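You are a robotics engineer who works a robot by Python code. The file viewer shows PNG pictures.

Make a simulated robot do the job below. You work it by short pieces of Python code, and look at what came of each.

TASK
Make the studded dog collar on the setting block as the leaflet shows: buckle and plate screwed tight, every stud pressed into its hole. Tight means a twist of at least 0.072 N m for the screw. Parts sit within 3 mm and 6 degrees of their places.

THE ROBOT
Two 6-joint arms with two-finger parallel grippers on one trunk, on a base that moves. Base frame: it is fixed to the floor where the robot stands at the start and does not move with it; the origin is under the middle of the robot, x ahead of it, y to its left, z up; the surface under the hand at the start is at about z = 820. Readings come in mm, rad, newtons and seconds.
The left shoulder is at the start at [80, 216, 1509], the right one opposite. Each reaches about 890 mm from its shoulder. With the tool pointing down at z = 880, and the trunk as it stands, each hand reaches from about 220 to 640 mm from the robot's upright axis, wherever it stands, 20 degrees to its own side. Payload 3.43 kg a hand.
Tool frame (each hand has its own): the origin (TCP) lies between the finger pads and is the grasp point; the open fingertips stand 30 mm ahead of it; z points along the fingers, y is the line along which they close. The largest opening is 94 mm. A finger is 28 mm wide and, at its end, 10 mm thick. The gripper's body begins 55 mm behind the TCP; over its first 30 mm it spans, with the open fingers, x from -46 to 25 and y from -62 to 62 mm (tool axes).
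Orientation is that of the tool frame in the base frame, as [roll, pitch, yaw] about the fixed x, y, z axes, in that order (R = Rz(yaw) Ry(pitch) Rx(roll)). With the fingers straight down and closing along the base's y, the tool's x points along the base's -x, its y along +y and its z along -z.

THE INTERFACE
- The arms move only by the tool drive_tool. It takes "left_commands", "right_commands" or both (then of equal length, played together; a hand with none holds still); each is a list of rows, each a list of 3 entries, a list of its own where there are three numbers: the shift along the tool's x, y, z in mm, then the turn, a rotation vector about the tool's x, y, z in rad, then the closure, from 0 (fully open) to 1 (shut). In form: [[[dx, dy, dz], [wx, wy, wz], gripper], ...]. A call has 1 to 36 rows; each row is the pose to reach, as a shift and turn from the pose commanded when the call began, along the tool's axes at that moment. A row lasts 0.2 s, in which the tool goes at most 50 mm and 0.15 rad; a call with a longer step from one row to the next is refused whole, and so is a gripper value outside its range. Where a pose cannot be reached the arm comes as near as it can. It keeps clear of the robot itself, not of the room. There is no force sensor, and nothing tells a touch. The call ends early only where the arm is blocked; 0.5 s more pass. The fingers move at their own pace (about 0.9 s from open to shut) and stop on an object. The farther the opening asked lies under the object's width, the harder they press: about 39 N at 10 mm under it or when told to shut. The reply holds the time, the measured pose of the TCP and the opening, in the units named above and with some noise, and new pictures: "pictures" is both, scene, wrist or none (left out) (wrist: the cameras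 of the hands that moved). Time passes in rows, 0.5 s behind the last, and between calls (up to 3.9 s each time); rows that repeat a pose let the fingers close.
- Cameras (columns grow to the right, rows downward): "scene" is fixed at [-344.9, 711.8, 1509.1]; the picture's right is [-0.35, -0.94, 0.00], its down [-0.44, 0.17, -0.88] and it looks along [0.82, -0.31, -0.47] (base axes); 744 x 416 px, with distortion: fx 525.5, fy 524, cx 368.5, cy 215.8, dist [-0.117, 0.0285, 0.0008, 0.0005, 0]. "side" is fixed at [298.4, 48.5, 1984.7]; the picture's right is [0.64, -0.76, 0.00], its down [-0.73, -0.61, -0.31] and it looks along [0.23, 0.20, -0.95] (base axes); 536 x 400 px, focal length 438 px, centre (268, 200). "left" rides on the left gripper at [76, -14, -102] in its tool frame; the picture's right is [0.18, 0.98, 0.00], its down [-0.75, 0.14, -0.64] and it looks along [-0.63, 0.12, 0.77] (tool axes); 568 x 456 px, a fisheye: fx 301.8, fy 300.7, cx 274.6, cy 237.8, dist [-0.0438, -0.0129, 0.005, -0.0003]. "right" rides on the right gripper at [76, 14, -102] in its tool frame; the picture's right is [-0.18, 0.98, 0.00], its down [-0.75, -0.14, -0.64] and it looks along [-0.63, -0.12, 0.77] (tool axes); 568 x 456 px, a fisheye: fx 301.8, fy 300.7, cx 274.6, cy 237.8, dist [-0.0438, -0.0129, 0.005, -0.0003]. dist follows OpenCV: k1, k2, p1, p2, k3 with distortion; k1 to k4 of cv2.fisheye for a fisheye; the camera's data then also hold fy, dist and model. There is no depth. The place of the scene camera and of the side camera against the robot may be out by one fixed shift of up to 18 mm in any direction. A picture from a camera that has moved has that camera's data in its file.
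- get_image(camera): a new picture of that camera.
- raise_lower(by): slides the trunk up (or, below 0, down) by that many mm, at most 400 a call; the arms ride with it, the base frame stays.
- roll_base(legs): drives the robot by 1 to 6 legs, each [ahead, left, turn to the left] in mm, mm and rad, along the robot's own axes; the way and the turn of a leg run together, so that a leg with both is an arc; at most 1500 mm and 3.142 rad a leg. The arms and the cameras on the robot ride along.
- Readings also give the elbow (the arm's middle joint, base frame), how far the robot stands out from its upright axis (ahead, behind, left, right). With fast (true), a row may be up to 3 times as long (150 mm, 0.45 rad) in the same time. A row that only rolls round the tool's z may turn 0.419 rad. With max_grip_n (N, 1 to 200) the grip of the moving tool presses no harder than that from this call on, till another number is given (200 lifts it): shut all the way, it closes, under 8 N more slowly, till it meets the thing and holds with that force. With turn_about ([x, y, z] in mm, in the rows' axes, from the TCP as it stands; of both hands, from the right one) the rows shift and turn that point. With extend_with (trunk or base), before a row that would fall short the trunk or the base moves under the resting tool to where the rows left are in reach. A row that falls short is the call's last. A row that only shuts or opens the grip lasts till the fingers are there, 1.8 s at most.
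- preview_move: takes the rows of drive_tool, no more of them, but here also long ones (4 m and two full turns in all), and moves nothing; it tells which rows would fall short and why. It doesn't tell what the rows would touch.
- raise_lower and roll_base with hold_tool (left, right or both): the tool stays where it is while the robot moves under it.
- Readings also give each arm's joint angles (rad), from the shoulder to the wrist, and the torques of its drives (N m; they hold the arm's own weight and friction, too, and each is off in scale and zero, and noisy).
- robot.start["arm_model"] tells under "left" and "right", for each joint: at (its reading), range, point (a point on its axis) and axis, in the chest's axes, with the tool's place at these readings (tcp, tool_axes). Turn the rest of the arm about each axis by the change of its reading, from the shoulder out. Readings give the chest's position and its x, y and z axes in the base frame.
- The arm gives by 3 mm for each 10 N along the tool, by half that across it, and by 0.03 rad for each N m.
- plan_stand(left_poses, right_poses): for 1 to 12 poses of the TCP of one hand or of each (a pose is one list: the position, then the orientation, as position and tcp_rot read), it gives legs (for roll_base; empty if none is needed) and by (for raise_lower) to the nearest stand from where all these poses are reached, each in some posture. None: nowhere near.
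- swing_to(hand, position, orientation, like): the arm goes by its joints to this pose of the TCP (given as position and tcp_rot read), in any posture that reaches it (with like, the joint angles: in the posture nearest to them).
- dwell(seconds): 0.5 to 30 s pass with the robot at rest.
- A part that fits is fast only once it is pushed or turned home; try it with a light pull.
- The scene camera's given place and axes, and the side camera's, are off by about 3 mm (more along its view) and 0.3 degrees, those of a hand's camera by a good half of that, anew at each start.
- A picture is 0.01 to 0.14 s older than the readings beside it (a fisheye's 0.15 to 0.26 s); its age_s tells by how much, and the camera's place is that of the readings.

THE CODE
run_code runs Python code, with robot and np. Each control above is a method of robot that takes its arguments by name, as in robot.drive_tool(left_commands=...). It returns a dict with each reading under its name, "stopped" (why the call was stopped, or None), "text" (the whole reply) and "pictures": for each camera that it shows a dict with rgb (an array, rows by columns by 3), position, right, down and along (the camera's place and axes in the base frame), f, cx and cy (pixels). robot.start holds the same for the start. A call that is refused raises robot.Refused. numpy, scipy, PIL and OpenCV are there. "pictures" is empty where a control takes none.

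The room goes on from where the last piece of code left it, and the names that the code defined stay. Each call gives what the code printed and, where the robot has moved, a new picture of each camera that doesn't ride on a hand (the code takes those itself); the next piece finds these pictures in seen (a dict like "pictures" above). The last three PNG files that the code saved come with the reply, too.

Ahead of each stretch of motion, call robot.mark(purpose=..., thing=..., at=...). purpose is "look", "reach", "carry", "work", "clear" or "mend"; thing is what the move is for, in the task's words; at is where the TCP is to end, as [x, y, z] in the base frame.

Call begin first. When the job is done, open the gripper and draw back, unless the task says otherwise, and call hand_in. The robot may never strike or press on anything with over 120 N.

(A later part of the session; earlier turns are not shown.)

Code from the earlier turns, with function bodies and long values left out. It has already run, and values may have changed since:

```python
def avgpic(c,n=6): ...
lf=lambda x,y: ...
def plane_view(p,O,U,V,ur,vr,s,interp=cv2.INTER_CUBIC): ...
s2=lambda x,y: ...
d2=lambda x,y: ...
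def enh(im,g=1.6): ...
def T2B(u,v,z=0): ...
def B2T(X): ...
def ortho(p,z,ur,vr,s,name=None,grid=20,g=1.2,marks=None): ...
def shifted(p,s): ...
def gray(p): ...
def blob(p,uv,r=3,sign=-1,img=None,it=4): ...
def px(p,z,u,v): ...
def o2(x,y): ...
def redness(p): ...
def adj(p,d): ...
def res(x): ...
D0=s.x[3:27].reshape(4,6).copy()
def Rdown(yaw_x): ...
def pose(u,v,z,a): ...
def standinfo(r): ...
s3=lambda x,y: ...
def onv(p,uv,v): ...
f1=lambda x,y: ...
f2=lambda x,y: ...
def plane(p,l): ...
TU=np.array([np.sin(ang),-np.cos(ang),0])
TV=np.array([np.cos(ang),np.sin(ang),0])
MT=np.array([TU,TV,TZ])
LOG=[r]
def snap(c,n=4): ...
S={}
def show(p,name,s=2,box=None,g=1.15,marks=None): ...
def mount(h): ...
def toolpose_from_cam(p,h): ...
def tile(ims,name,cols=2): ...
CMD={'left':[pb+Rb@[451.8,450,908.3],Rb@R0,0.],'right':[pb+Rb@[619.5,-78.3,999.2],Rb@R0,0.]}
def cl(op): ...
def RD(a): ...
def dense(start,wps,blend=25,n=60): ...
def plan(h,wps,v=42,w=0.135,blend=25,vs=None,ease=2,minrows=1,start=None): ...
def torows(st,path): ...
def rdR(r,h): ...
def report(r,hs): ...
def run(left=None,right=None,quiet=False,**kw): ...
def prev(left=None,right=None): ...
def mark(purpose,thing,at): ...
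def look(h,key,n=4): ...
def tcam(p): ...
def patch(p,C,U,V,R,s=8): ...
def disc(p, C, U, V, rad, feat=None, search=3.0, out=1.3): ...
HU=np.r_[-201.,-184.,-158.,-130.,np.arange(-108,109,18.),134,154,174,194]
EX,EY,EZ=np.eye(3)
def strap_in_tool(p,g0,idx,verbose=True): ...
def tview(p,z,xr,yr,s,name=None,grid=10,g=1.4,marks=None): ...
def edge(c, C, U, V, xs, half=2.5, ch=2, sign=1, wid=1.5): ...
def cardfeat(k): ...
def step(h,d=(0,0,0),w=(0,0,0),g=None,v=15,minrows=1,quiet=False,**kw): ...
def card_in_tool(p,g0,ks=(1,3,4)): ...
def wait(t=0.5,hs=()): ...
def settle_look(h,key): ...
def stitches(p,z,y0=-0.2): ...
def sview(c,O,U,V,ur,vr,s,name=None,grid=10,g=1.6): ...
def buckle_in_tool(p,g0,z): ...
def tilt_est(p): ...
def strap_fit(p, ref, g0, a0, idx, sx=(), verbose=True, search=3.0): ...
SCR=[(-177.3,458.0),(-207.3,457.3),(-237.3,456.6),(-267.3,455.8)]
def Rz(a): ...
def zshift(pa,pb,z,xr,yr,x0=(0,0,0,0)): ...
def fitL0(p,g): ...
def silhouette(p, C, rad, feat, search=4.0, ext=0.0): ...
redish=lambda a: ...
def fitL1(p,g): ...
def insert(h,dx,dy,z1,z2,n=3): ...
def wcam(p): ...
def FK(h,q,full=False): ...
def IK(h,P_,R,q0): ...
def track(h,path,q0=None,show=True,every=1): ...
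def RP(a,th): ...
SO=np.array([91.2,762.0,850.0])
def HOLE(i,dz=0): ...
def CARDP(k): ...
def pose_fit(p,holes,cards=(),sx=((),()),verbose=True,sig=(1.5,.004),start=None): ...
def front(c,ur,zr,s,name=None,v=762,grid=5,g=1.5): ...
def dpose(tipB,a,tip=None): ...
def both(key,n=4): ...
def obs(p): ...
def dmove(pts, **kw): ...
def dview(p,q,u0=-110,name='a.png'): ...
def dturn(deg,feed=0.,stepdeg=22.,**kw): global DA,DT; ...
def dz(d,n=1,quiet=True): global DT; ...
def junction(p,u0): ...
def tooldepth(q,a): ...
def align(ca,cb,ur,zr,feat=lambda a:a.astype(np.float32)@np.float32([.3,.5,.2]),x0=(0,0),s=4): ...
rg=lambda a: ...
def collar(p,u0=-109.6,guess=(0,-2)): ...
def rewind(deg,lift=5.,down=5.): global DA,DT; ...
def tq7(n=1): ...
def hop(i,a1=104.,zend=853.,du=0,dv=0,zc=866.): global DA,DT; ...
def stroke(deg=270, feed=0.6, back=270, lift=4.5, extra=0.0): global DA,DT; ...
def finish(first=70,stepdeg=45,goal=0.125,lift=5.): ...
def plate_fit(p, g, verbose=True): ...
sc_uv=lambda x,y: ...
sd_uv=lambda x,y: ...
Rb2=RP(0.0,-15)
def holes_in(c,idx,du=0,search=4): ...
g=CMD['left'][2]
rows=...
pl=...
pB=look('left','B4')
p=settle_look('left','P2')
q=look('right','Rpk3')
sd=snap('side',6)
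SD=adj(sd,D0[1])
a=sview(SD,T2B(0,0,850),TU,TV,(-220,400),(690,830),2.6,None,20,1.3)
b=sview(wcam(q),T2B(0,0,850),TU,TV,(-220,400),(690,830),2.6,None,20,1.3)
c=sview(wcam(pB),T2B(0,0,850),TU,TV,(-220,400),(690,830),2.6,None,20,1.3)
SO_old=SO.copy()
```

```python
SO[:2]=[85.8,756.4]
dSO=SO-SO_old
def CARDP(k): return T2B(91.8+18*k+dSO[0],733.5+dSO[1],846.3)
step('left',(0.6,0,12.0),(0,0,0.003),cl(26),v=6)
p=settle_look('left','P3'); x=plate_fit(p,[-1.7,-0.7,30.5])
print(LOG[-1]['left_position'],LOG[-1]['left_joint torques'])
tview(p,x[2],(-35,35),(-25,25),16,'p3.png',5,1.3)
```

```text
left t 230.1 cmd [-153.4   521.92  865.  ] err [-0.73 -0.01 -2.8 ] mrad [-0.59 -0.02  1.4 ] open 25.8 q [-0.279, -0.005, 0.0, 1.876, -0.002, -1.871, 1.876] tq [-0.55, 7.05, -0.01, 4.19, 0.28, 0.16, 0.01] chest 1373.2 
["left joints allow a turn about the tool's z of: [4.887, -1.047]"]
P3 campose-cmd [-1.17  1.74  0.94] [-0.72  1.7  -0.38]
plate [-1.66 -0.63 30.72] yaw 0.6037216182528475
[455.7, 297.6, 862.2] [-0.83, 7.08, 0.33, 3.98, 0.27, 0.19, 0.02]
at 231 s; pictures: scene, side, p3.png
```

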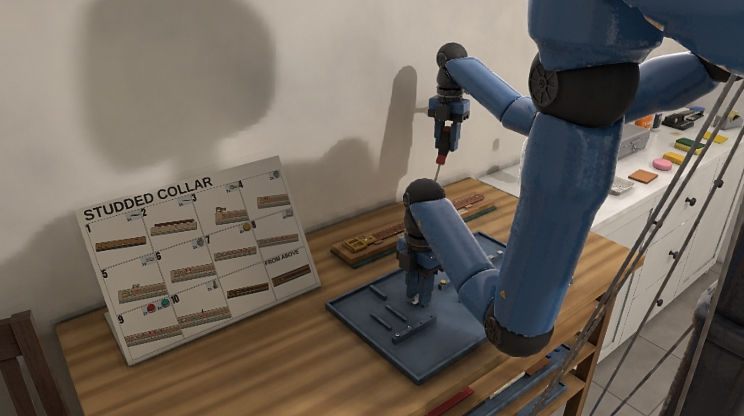

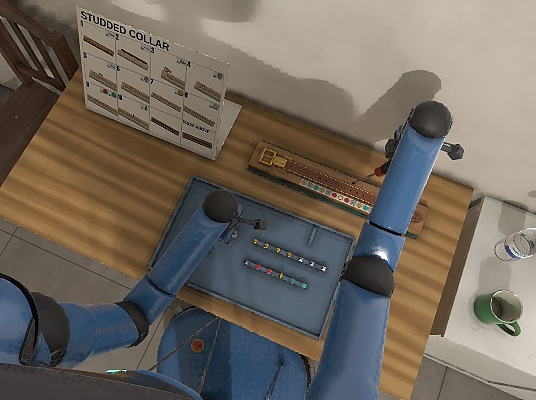

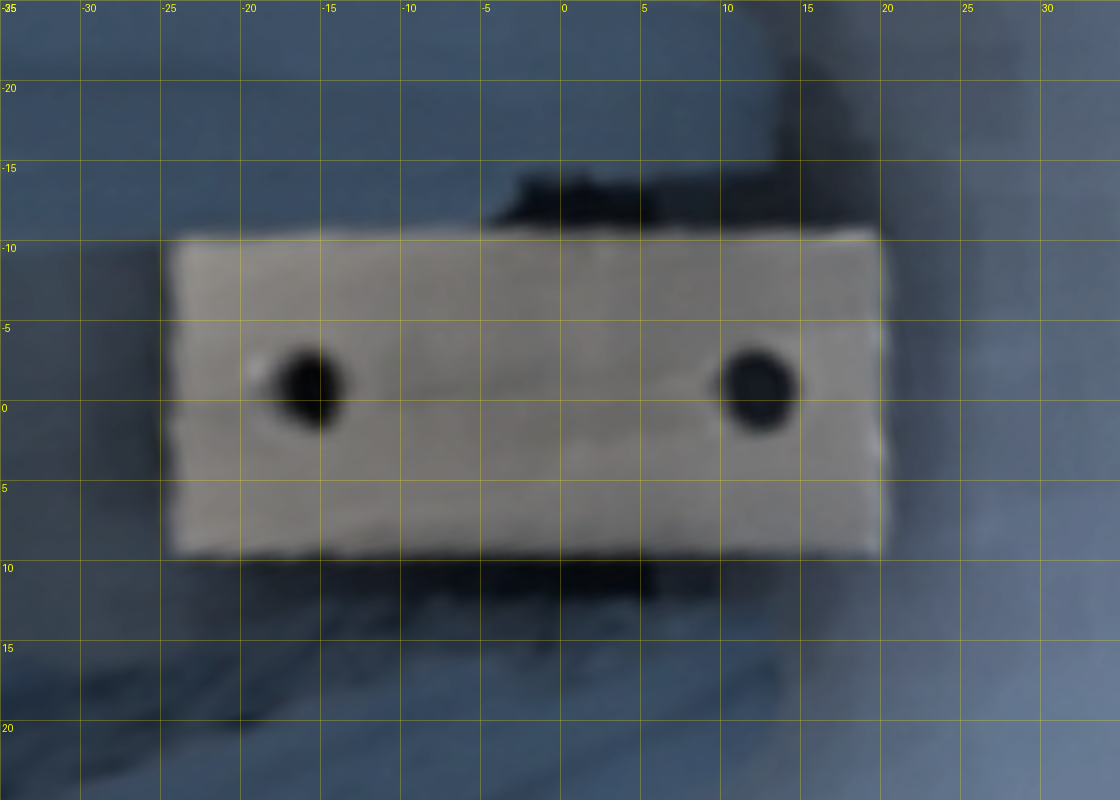

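```python
p0,Rc,g=CMD['left']
run(left=[[p0+Rc@[0,0,.7],Rc,g],[p0+Rc@[0,0,.7],Rc,cl(8)]],max_grip_n=25)
p=settle_look('left','P4'); x=plate_fit(p,[-1.7,-0.7,30.2]); print(LOG[-1]['left_position'],LOG[-1]['left_joint torques'],LOG[-1]['left_opening'])
tview(p,x[2],(-35,35),(-25,25),12,'p4.png',5,1.3)
```

```text
left t 231.5 cmd [-153.4   521.92  864.3 ] err [-0.67  0.18 -2.2 ] mrad [-0.57 -1.01  1.4 ] open 19.7 q [-0.278, -0.005, 0.0, 1.876, 0.0, -1.869, 1.874] tq [-0.63, 6.02, 0.11, 3.15, 0.25, -0.04, 0.01] chest 1373.2 
["left joints allow a turn about the tool's z of: [4.887, -1.047]"]
P4 campose-cmd [-1.16  1.79  1.52] [ 0.38  0.4  -0.39]
plate [-1.83 -0.69 30.9 ] yaw 6.108593007558321
[455.8, 297.6, 862.1] [-0.48, 5.74, 0.2, 3.42, 0.09, -0.03, -0.06] 19.3
at 232 s; pictures: scene, side, p4.png
```

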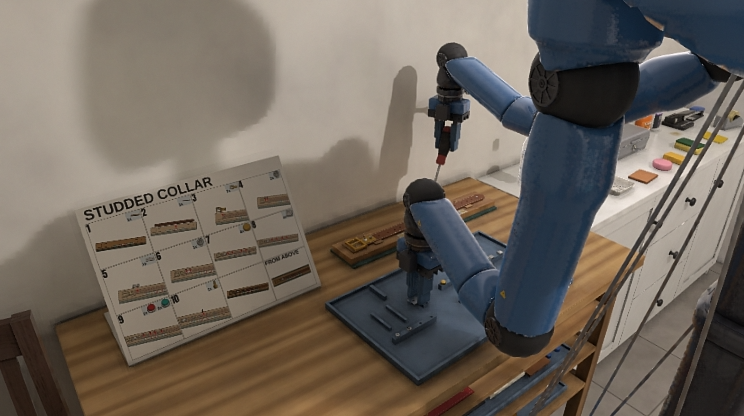

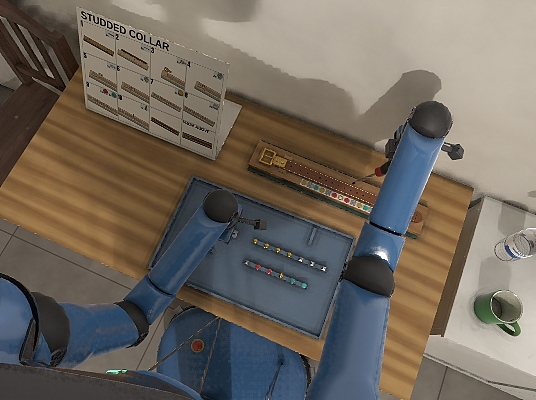

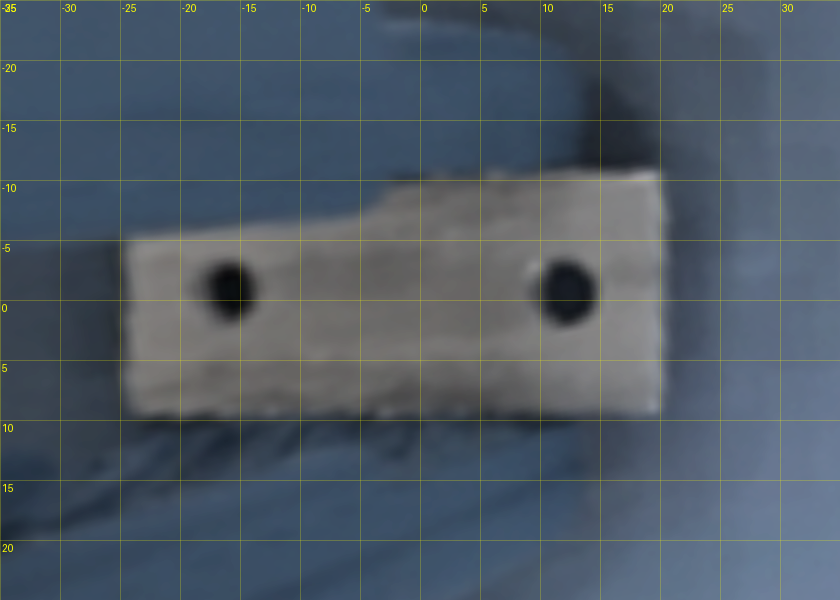

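```python
PC=(HOLE(2)+HOLE(3))/2; uc=B2T(PC)[0]
mark('carry','plate',T2B(uc,SO[1],881))
pl=plan('left',[(T2B(-153.4,521.9,893),None),(T2B(-135,570,901),None),(T2B(uc-4,SO[1]-14,897),RD(-0.1)),(T2B(uc+.5,SO[1],886),RD(-0.1))],vs=[14,35,42,12],blend=10)
print([B2T(x[0]).round() for x in pl]); r=prev(left=pl)
run(left=pl); p=settle_look('left','P5'); x=plate_fit(p,[-1.7,-0.7,30.5]); print(LOG[-1]['left_opening'])
xs=np.arange(-12,36,3.)
h,yw,_=strap_fit(p,4,[34.3,-0.7,37.5],0,[4,5,6],(xs,xs))
tview(p,h[2],(-75,80),(-30,30),10,'p5.png',5,1.3)
```

```text
[array([-153.,  522.,  869.]), array([-153.,  522.,  880.]), array([-152.,  526.,  892.]), array([-141.,  555.,  898.]), array([-128.,  587.,  901.]), array([-113.,  622.,  900.]), array([-98., 657., 899.]), array([-83., 692., 898.]), array([-69., 727., 897.]), array([-61., 747., 893.]), array([-59., 753., 888.]), array([-58., 756., 886.])]
preview 12 rows: every row is in reach
left t 234.9 cmd [-57.7 756.4 886. ] err [ 0.59 -1.24 -2.3 ] mrad [0.59 5.   5.07] open 19.3 q [-0.326, 0.801, 0.0, 0.707, -0.003, -1.508, 1.902] tq [-0.61, 20.87, -0.06, 4.35, 0.29, 0.2, 0.07] chest 1374.1 
["left joints allow a turn about the tool's z of: [4.887, -1.047]"]
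P5 campose-cmd [0.42 0.31 1.1 ] [1.73 4.31 5.55]
plate [-1.01 -0.85 29.47] yaw -2.0380250489848657
19.3
strapfit ref 4 [33.4  -1.89 37.35] yaw 6.5 tilt [-0.08  0.39] holes [4, 5, 6] 32 rms 0.57
at 235 s; pictures: scene, side, p5.png
```

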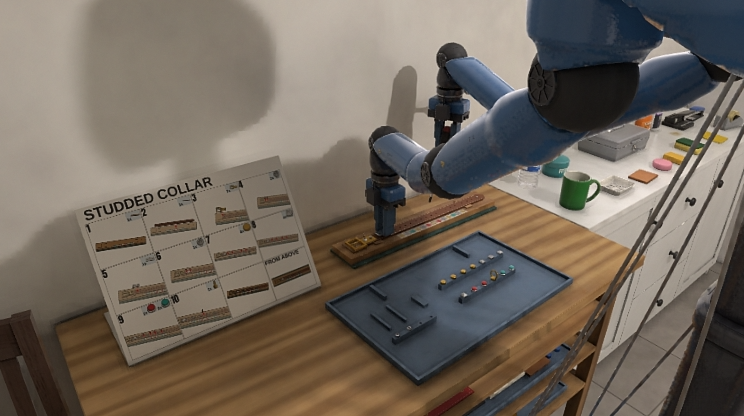

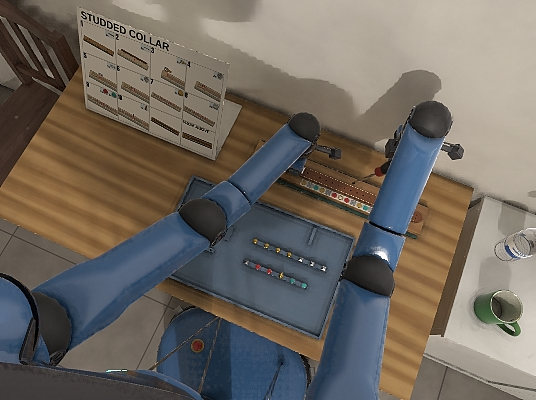

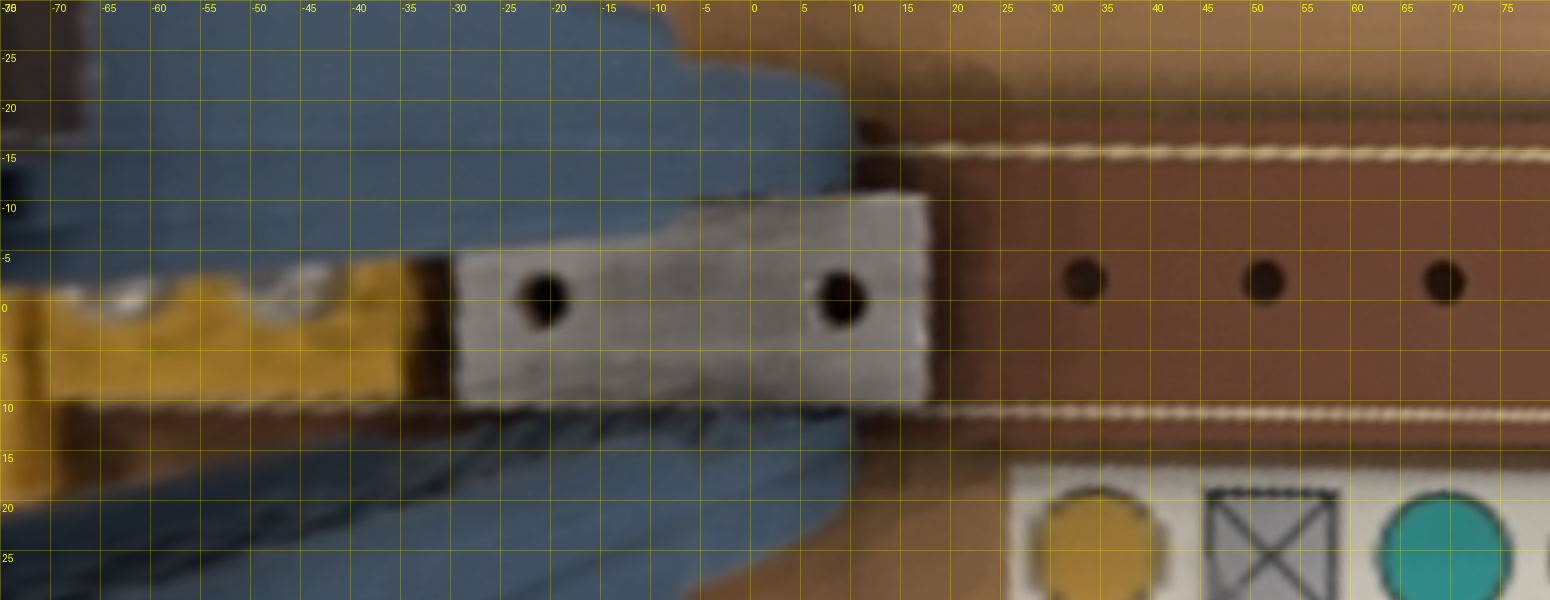

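```python
step('left',(-1.1,-1.37,3.8),(0,0,0.0055),v=3)
p=settle_look('left','P6'); x=plate_fit(p,[-1.5,-0.7,30.3])
h,yw,_=strap_fit(p,4,[34.5,-0.7,33.5],0,[4,5,6],(xs,xs))
print('target centre',h[0]-36,h[1]-36*yw,LOG[-1]['left_joint torques'])
tview(p,h[2],(-75,80),(-30,30),10,'p6.png',5,1.3)
```

```text
left t 236.4 cmd [-58.8  757.77 882.2 ] err [-0.57 -1.1  -1.1 ] mrad [0.62 5.   2.57] open 19.3 q [-0.325, 0.813, 0.0, 0.668, -0.003, -1.484, 1.892] tq [-0.78, 20.66, 0.12, 4.5, 0.29, 0.11, 0.01] chest 1374.1 
["left joints allow a turn about the tool's z of: [4.887, -1.047]"]
P6 campose-cmd [-0.42 -0.42  0.42] [-2.13  5.06  2.92]
plate [-1.17 -0.83 29.63] yaw -2.2552736856317916
strapfit ref 4 [34.92 -0.46 33.72] yaw -2.2 tilt [0.05 0.6 ] holes [4, 5, 6] 32 rms 0.55
target centre -1.076309410798764 -0.3763082911156077 [-0.65, 20.71, 0.15, 4.78, 0.25, 0.07, 0.01]
at 237 s; pictures: scene, side, p6.png
```

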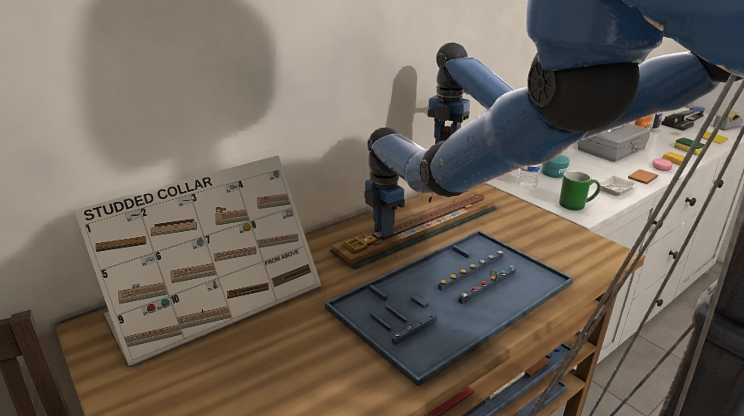

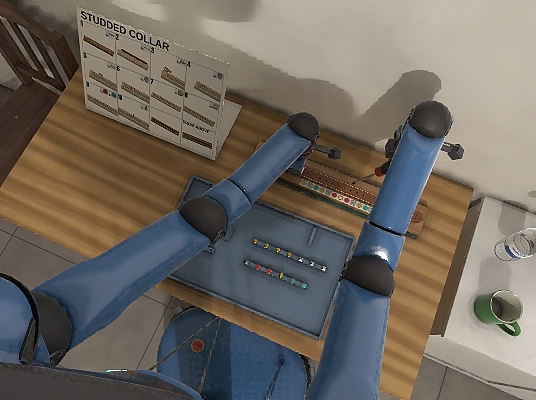

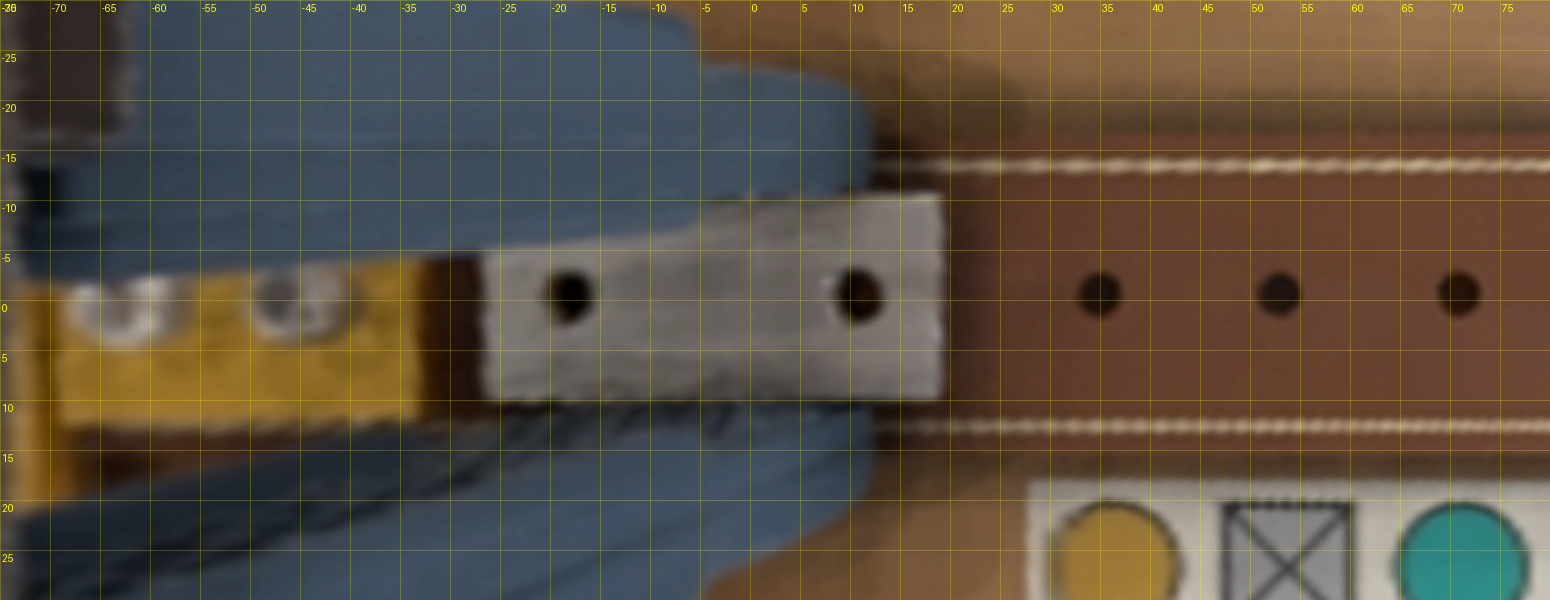

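```python
step('left',(0.35,0.35,1.8),v=1.2)
p=settle_look('left','P7'); x=plate_fit(p,[-1.5,-0.7,30.3])
h,yw,_=strap_fit(p,4,[34.5,-0.7,32.3],0,[4,5,6],(xs,xs))
print('target centre',h[0]-36,h[1]-36*yw,LOG[-1]['left_joint torques'])
```

```text
left t 237.7 cmd [-58.45 757.42 880.4 ] err [-0.63 -0.83 -0.5 ] mrad [0.62 4.   2.57] open 19.3 q [-0.325, 0.817, 0.0, 0.654, -0.003, -1.473, 1.892] tq [-0.99, 20.95, -0.25, 3.87, 0.29, 0.18, 0.04] chest 1374.1 
["left joints allow a turn about the tool's z of: [4.887, -1.047]"]
P7 campose-cmd [0.1  0.36 0.76] [0.96 4.85 2.23]
plate [-0.86 -0.85 29.07] yaw -1.8262813119530987
strapfit ref 4 [34.1  -0.37 31.71] yaw -2.2 tilt [-0.07  0.49] holes [4, 5, 6] 32 rms 0.59
target centre -1.8999282473362769 -0.2912262509338273 [-1.03, 20.11, 0.24, 4.07, 0.35, 0.05, -0.01]
at 238 s; pictures: scene, side
```

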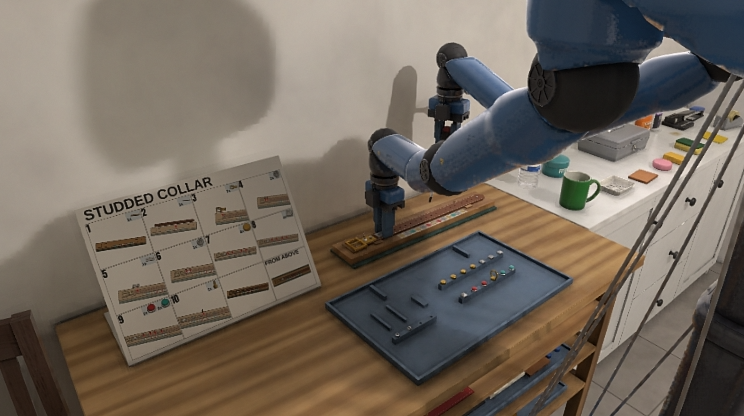

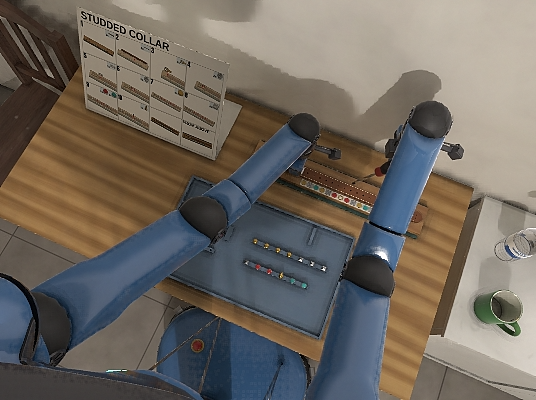

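```python
step('left',(-0.55,0.45,-0.2),v=1.2)
p=settle_look('left','P8'); x=plate_fit(p,[-1.5,-0.7,30.3])
h,yw,_=strap_fit(p,4,[34.5,-0.7,32.3],0,[4,5,6],(xs,xs))
print('target centre',h[0]-36,h[1]-36*yw,LOG[-1]['left_joint torques'])
```

```text
left t 238.9 cmd [-59.   756.97 880.6 ] err [-0.97 -0.22 -0.8 ] mrad [-1.56  5.01  2.58] open 19.3 q [-0.325, 0.813, 0.0, 0.665, -0.003, -1.48, 1.892] tq [-0.76, 20.79, -0.05, 3.76, 0.29, 0.2, 0.05] chest 1374.0 
["left joints allow a turn about the tool's z of: [4.887, -1.047]"]
P8 campose-cmd [ 0.52  0.43 -1.06] [-2.04  4.05  2.62]
plate [-1.14 -0.81 29.47] yaw -1.7464834424328028
strapfit ref 4 [34.69 -0.91 31.69] yaw -2.4 tilt [-0.18  0.48] holes [4, 5, 6] 32 rms 0.55
target centre -1.3057839887940403 -0.8258253548920718 [-0.97, 20.07, 0.34, 4.37, 0.31, 0.14, 0.0]
at 239 s; pictures: scene, side
```

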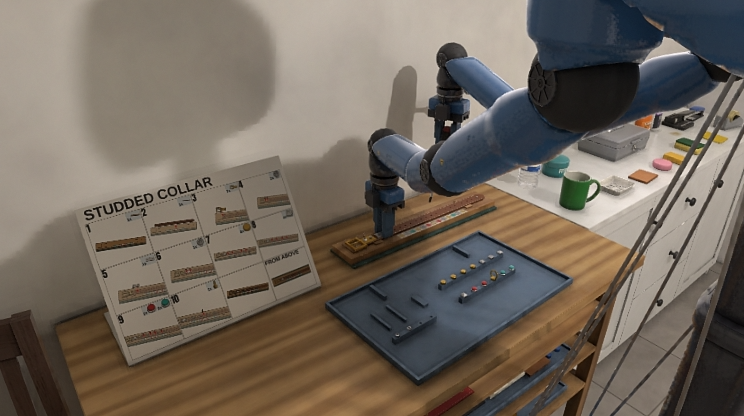

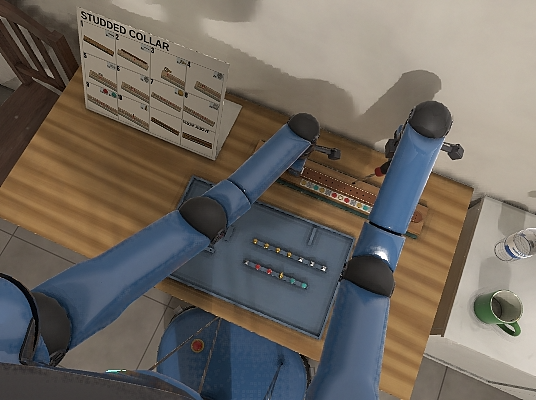

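```python
mark('clear','plate',CMD['left'][0]+[0,0,15])
p0,Rc,g=CMD['left']
run(left=[[p0,Rc,cl(27)]],max_grip_n=200)
p=look('left','P9'); x=plate_fit(p,[-1.5,-0.7,30.3]); h,yw,_=strap_fit(p,4,[34.5,-0.7,32.3],0,[4,5,6],(xs,xs)); print('target centre',h[0]-36,h[1]-36*yw)
print(SCR)
s2=np.array([-237.3,456.6])
pl=plan('left',[(p0+[0,0,18],None,cl(27)),(T2B(-222,485,898),RD(-30),cl(20)),(T2B(s2[0]+4.9,s2[1]-3.1,890),RD(-30),cl(20)),(T2B(s2[0]+4.9,s2[1]-3.1,879.5),RD(-30),cl(20))],vs=[12,42,25,10],blend=8)
print([B2T(x[0]).round() for x in pl]); r=prev(left=pl)
```

```text
left t 239.9 cmd [-59.   756.97 880.6 ] err [-1.31 -0.33 -1.1 ] mrad [0.62 4.   2.57] open 26.3 q [-0.323, 0.812, 0.0, 0.667, -0.003, -1.478, 1.89] tq [-0.83, 19.36, 0.23, 3.23, 0.25, 0.01, 0.0] chest 1374.1 
["left joints allow a turn about the tool's z of: [4.887, -1.047]"]
P9 campose-cmd [ 0.17  0.05 -1.13] [-1.82  3.19  2.75]
plate [-1.19 -0.81 29.73] yaw -4.25754149804793
strapfit ref 4 [35.05 -1.11 31.7 ] yaw -2.2 tilt [-0.34  0.28] holes [4, 5, 6] 32 rms 0.54
target centre -0.954702891619668 -1.0317814487976915
[(-177.3, 458.0), (-207.3, 457.3), (-237.3, 456.6), (-267.3, 455.8)]
[array([-59., 757., 885.]), array([-59., 756., 895.]), array([-77., 727., 899.]), array([-99., 691., 898.]), array([-120.,  655.,  898.]), array([-141.,  620.,  898.]), array([-163.,  584.,  898.]), array([-184.,  548.,  898.]), array([-205.,  513.,  898.]), array([-224.,  480.,  897.]), array([-231.,  457.,  890.]), array([-232.,  454.,  883.]), array([-232.,  453.,  880.])]
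preview 13 rows: every row is in reach
at 240 s; pictures: scene, side
```

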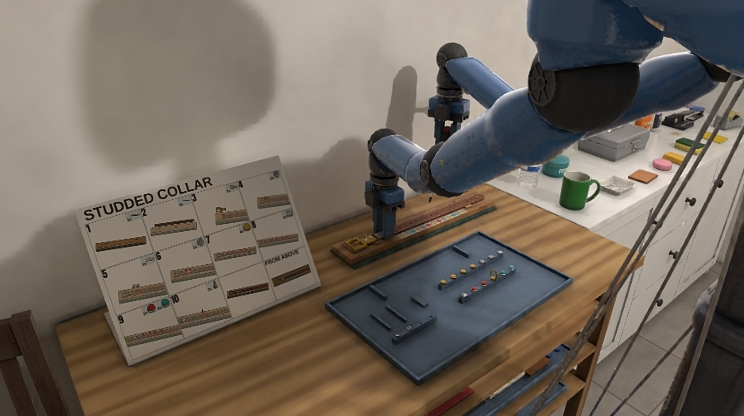

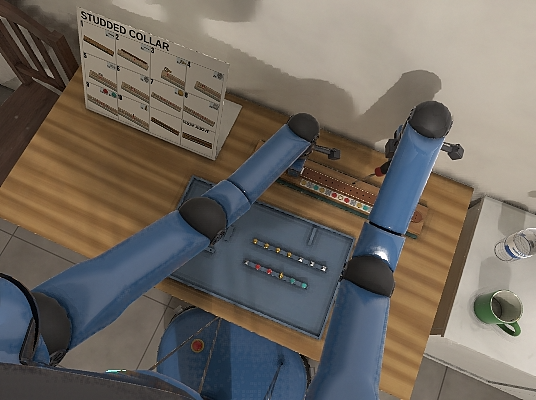

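```python
mark('reach','screw',T2B(s2[0]+4.9,s2[1]-3.1,870))
run(left=pl); p=settle_look('left','S3a')
c,e=silhouette(p,[-7.5,-0.7,39],4.5,redish,ext=1); print(c,e)
tview(p,39,(-35,35),(-25,25),14,'s3a.png',5,1.6)
import linecache
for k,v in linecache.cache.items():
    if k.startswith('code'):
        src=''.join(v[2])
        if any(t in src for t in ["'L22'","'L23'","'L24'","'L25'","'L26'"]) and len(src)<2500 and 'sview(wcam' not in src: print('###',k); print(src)
```

```text
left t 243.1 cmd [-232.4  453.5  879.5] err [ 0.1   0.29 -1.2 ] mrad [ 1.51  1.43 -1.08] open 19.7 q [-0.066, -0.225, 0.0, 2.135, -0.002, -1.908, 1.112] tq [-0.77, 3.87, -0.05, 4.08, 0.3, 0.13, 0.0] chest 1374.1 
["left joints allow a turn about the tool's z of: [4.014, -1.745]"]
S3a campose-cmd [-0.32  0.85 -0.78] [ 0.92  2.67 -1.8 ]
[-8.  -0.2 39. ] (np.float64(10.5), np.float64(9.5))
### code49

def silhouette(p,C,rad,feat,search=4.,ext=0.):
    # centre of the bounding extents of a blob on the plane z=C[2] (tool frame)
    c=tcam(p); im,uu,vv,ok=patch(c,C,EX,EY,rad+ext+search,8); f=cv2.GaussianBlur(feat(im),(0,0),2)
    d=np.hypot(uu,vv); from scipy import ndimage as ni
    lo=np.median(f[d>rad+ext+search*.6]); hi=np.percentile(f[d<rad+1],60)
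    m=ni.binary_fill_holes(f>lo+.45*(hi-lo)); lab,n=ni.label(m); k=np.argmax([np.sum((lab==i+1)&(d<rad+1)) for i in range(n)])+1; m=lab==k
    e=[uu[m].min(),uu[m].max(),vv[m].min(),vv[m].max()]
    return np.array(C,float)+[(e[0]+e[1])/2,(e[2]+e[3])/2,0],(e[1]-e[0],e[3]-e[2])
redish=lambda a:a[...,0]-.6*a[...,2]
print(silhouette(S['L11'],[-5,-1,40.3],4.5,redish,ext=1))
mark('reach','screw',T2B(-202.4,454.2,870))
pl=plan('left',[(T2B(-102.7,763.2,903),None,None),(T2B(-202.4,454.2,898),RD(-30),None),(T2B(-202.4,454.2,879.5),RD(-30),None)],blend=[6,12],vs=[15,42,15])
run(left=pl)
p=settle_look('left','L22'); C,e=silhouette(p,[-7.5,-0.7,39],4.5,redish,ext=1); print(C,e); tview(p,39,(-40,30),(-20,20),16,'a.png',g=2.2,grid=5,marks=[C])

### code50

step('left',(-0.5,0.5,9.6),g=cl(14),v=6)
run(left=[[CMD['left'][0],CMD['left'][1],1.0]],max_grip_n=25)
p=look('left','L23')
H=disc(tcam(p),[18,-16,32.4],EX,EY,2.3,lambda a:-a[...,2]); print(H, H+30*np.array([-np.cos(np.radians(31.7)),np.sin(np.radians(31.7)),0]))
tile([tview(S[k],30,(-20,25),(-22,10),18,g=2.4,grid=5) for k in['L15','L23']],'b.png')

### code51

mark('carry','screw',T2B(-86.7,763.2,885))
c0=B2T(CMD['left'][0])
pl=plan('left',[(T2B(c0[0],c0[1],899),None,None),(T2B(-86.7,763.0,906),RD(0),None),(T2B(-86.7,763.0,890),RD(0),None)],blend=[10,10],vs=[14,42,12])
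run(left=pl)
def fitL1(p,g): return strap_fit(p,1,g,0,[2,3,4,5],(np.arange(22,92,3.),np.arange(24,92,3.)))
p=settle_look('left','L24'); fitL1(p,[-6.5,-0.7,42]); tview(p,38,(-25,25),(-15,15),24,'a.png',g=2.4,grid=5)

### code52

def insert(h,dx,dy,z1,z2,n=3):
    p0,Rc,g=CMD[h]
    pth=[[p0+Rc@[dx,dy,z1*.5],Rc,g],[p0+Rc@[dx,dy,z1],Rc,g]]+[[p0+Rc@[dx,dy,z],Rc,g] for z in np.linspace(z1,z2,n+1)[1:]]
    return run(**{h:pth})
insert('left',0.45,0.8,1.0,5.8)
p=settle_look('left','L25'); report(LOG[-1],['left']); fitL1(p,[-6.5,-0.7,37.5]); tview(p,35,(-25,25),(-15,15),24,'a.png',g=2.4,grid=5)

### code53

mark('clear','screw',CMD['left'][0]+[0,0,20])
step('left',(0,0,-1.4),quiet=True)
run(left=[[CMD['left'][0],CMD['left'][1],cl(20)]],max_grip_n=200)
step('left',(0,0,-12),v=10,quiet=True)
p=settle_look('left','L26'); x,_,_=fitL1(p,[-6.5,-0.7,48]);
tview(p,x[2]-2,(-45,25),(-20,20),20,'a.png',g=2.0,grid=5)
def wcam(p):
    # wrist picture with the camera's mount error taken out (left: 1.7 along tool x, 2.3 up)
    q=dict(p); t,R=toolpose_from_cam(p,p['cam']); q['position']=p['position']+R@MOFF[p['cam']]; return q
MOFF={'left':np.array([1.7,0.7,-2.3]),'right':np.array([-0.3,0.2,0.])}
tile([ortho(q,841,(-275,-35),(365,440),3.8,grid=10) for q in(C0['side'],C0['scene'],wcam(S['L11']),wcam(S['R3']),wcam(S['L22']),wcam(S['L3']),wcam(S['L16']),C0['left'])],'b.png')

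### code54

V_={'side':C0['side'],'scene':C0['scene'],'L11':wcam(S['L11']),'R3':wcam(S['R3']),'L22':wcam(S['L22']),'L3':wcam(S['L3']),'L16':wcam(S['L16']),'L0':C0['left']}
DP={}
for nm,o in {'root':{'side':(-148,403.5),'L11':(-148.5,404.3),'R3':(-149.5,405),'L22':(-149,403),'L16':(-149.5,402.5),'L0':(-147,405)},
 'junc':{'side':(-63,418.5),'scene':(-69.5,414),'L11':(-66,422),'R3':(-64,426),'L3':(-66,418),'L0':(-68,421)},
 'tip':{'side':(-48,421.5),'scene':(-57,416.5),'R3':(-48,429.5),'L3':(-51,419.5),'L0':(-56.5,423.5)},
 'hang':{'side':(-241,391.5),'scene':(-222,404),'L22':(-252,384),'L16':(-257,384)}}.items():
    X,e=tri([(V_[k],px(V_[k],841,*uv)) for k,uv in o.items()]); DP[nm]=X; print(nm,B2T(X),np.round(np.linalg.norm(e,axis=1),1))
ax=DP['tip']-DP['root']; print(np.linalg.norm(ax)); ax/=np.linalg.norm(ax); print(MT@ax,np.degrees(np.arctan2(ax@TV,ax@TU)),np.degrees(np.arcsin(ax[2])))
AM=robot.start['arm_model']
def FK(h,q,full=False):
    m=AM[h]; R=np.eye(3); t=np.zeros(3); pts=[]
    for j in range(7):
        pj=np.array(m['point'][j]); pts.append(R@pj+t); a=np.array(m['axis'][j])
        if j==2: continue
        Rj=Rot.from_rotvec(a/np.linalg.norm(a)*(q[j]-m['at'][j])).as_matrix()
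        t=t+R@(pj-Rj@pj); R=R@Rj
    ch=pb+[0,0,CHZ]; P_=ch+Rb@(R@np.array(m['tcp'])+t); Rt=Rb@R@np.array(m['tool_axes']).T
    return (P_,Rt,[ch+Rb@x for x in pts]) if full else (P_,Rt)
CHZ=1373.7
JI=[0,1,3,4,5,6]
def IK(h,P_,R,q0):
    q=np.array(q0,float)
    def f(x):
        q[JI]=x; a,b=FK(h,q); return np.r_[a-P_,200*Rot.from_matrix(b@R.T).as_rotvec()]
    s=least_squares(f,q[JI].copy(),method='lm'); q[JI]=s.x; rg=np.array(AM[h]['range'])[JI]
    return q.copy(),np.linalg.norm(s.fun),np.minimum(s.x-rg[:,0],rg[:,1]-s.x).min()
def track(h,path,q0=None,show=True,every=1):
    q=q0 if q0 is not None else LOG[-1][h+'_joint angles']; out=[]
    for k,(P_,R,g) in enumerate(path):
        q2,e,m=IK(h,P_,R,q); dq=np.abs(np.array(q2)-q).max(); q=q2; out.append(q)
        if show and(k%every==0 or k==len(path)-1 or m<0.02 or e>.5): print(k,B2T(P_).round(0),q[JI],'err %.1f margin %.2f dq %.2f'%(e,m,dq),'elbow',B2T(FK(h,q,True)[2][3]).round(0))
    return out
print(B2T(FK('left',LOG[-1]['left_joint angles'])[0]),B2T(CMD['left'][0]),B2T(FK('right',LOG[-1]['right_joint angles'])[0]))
at 244 s; pictures: scene, side, s3a.png
```

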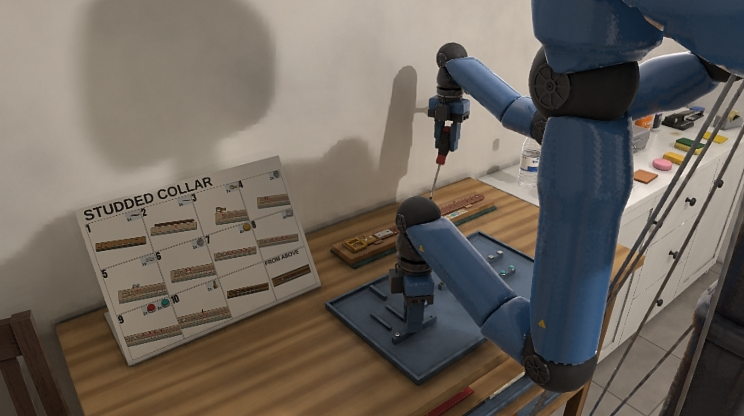

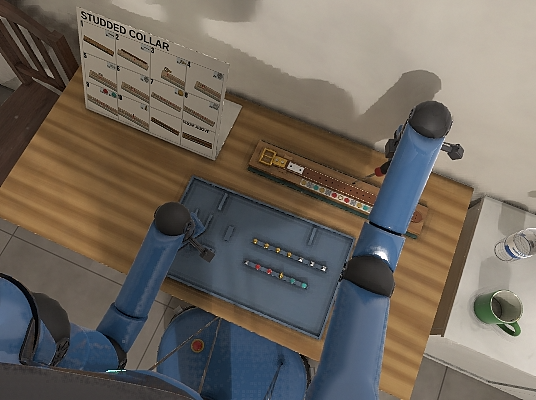

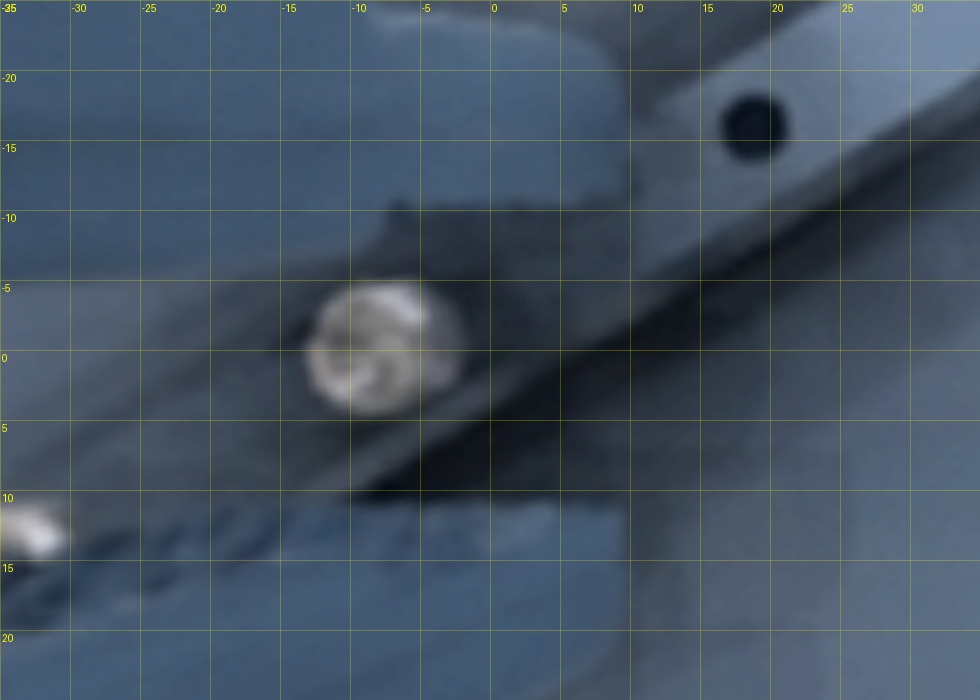

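```python
step('left',(-0.3,0.4,9.6),g=cl(14),v=6)
run(left=[[CMD['left'][0],CMD['left'][1],1.0]],max_grip_n=25)
p=look('left','S3b')
def scr_from_hole(p):
    H=disc(tcam(p),[18,-16,32.2],EX,EY,2.3,lambda a:-a[...,2]); return H+30*np.array([-np.cos(np.radians(31.7)),np.sin(np.radians(31.7)),0])
print(scr_from_hole(p),scr_from_hole(S['L23']))
tile([tview(S[k],30,(-20,25),(-22,10),18,g=2.4,grid=5) for k in['L23','S3b']],'s3b.png')
```

```text
left t 244.6 cmd [-232.86  453.3   869.9 ] err [ 0.44 -0.62 -1.5 ] mrad [ 0.51 -0.3  -1.07] open 13.8 q [-0.063, -0.23, 0.0, 2.114, 0.0, -1.881, 1.108] tq [-0.16, 2.16, 0.53, 3.31, 0.25, 0.23, 0.03] chest 1374.1 
["left joints allow a turn about the tool's z of: [4.014, -1.745]"]
left t 245.3 cmd [-232.86  453.3   869.9 ] err [ 0.51 -0.75 -1.5 ] mrad [-0.01  1.16 -0.07] open 8.0 q [-0.063, -0.23, 0.0, 2.114, 0.0, -1.881, 1.11] tq [-1.08, 2.63, 0.17, 3.33, 0.37, 0.04, 0.02] chest 1373.4 
["left joints allow a turn about the tool's z of: [4.014, -1.745]"]
S3b campose-cmd [ 0.21 -0.57  0.87] [-0.02 -0.42 -0.18]
[-7.01 -1.28 32.2 ] [-6.51 -0.79 32.2 ]
at 245 s; pictures: scene, side, s3b.png
```

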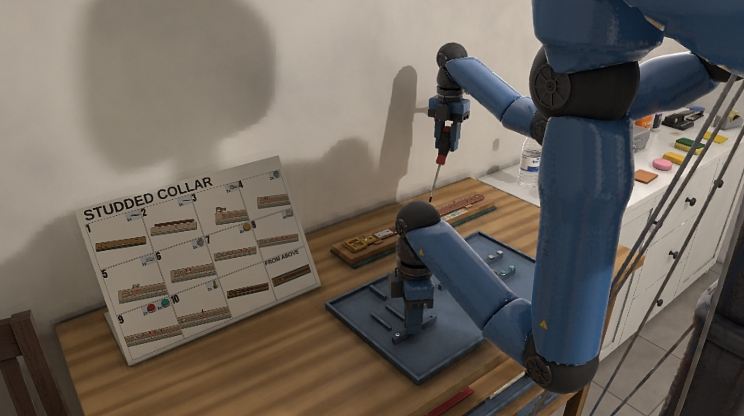

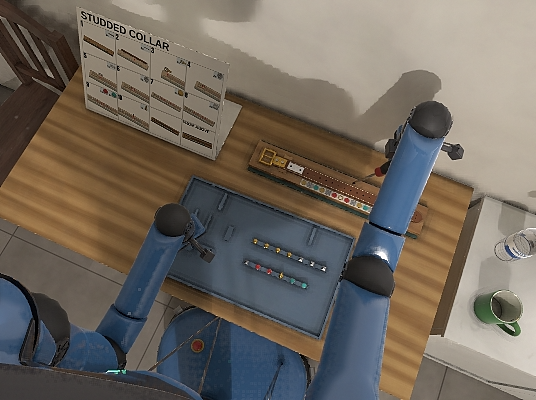

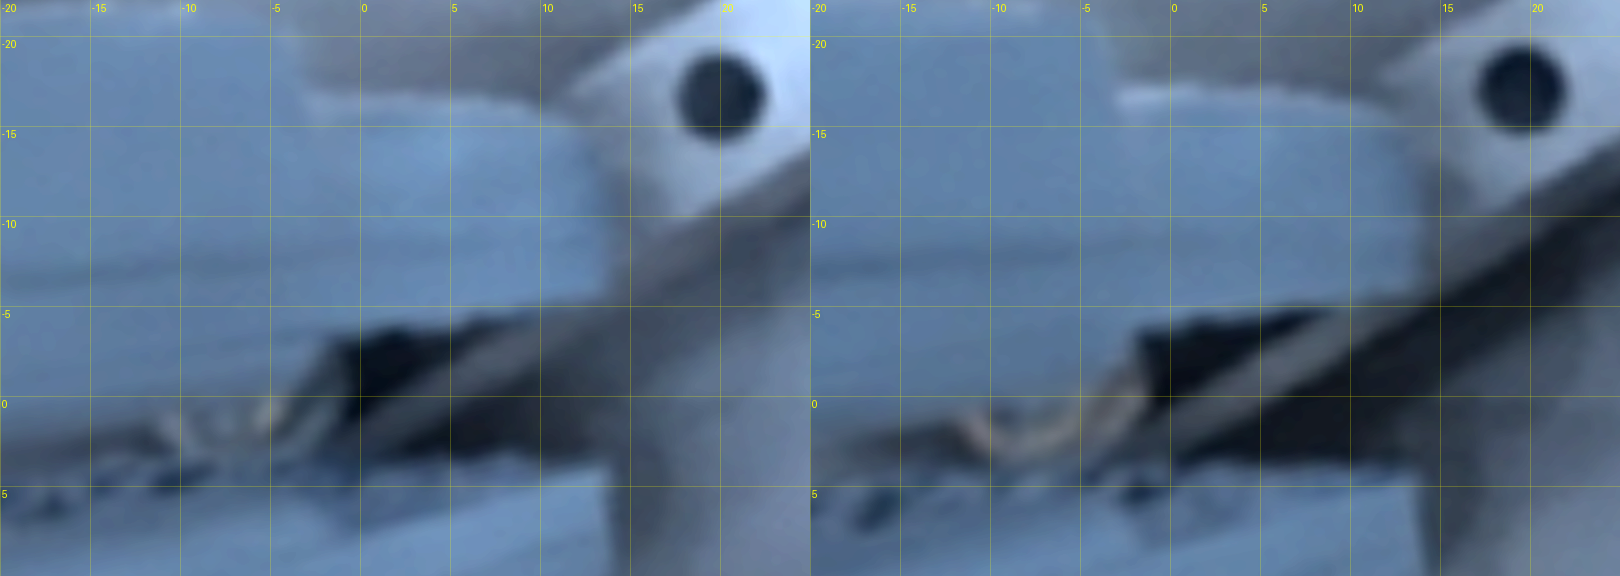

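```python
u2=B2T(HOLE(2))[0]
mark('carry','screw',T2B(u2+5,757,885))
c0=B2T(CMD['left'][0])
pl=plan('left',[(T2B(c0[0],c0[1],899),None,None),(T2B(u2+5,757.0,906),RD(-0.3),None),(T2B(u2+5,757.0,890.5),RD(-0.3),None)],blend=[10,10],vs=[14,42,12])
run(left=pl)
p=settle_look('left','S3c')
def fitP(p,ref,g):
    g4=np.array(g,float)+[HU[4]-HU[ref],0,0]; xs=np.arange(-14,30,3.)
    idx=[i for i in(4,5,6) if g4[0]+HU[i]-HU[4]<84]
    h,yw,_=strap_fit(p,4,g4,0,idx,(xs,xs)); d=HU[ref]-HU[4]; n=tilt_est(p)
    o=h+d*np.array([1,yw,-n[0]]); print('hole',ref,o); return o
o=fitP(p,2,[-7,-0.8,41.6])
H3=disc(tcam(p),o+[28,0,-2],EX,EY,2.4,search=2); print('plate right hole - 28',H3-[28,0,0])
tview(p,o[2]-2,(-25,45),(-15,15),20,'s3c.png',g=2.0,grid=5)
```

```text
left t 248.4 cmd [-67.2 757.  890.5] err [-1.27 -0.73 -3.1 ] mrad [ 0.56 -5.   -3.44] open 7.6 q [-0.307, 0.782, 0.0, 0.754, 0.005, -1.532, 1.869] tq [-0.61, 19.76, 0.48, 4.38, 0.32, 0.04, -0.04] chest 1373.4 
["left joints allow a turn about the tool's z of: [4.887, -1.047]"]
S3c campose-cmd [-1.01  0.33 -1.09] [ 0.11 -3.84 -5.1 ]
strapfit ref 4 [43.72 -1.46 41.49] yaw -7.0 tilt [-0.08  0.55] holes [4, 5, 6] 30 rms 0.53
hole 2 [-6.28 -1.11 41.25]
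plate right hole - 28 [-6.58 -1.   39.25]
at 249 s; pictures: scene, side, s3c.png
```

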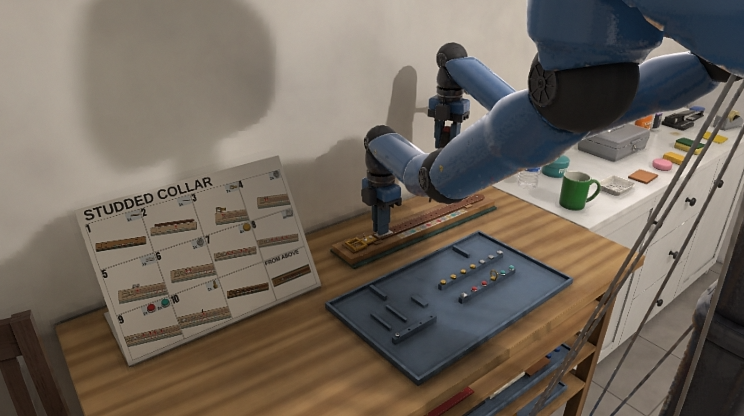

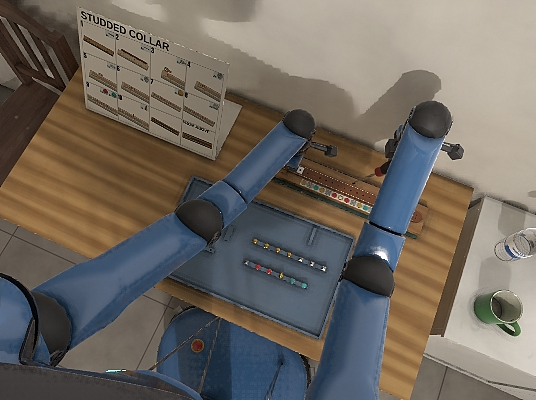

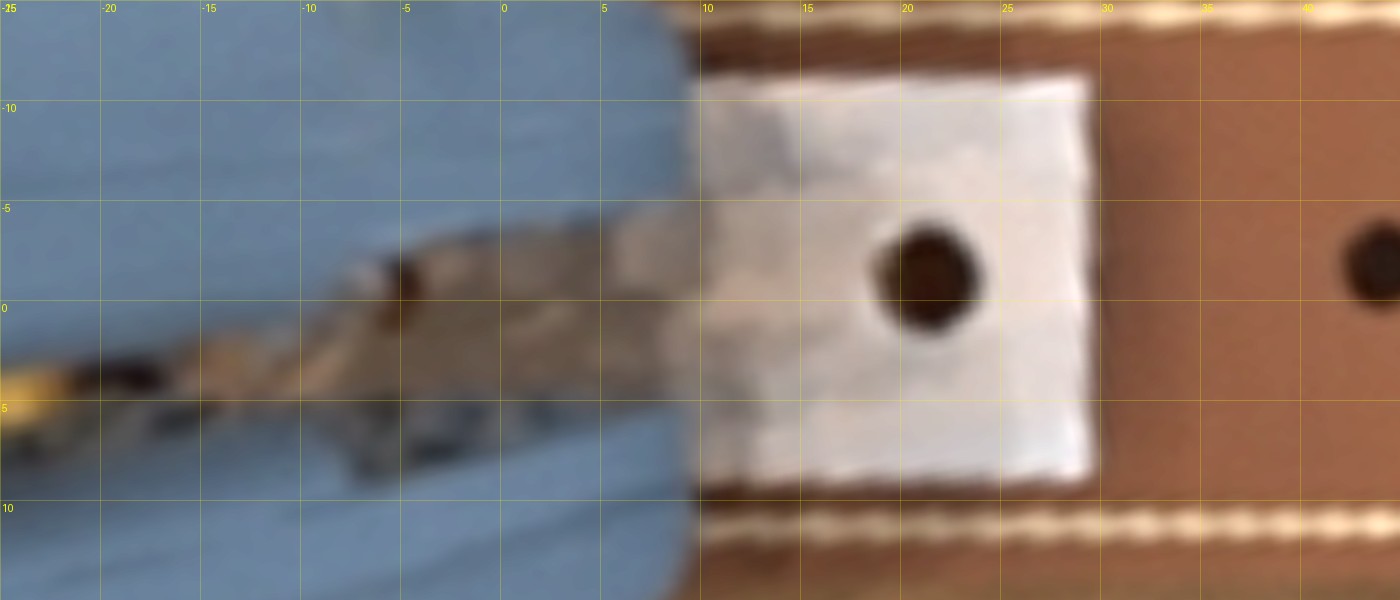

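```python
insert('left',0.6,-0.2,0.4,5.1)
p=settle_look('left','S3d'); report(LOG[-1],['left']); o=fitP(p,2,[-7,-0.8,37.3])
H3=disc(tcam(p),o+[28,0,-2],EX,EY,2.4,search=2); print('plate right hole - 28',H3-[28,0,0])
tview(p,o[2]-2,(-25,45),(-15,15),20,'s3d.png',g=2.0,grid=5)
```

```text
left t 250.0 cmd [-66.6 757.2 885.4] err [-0.94 -0.26 -0.8 ] mrad [-1.61 -2.99  1.56] open 7.6 q [-0.307, 0.791, 0.0, 0.724, 0.005, -1.515, 1.878] tq [-1.09, 20.21, 0.02, 4.27, 0.4, 0.52, 0.06] chest 1373.8 
["left joints allow a turn about the tool's z of: [4.887, -1.047]"]
S3d campose-cmd [-1.12  0.37 -0.28] [-0.9  -2.56  3.49]
left t 250.5 cmd [-66.6 757.2 885.4] err [-0.94 -0.26 -0.7 ] mrad [-1.61 -2.99  1.56] open 7.6 q [-0.307, 0.791, 0.0, 0.723, 0.005, -1.513, 1.878] tq [-0.65, 20.05, 0.37, 4.53, 0.37, 0.33, 0.01] chest 1373.8 
strapfit ref 4 [43.09 -0.5  37.47] yaw 3.5 tilt [-0.09  0.65] holes [4, 5, 6] 30 rms 0.65
hole 2 [-6.91 -0.67 37.34]
plate right hole - 28 [-7.22 -0.15 35.34]
at 251 s; pictures: scene, side, s3d.png
```

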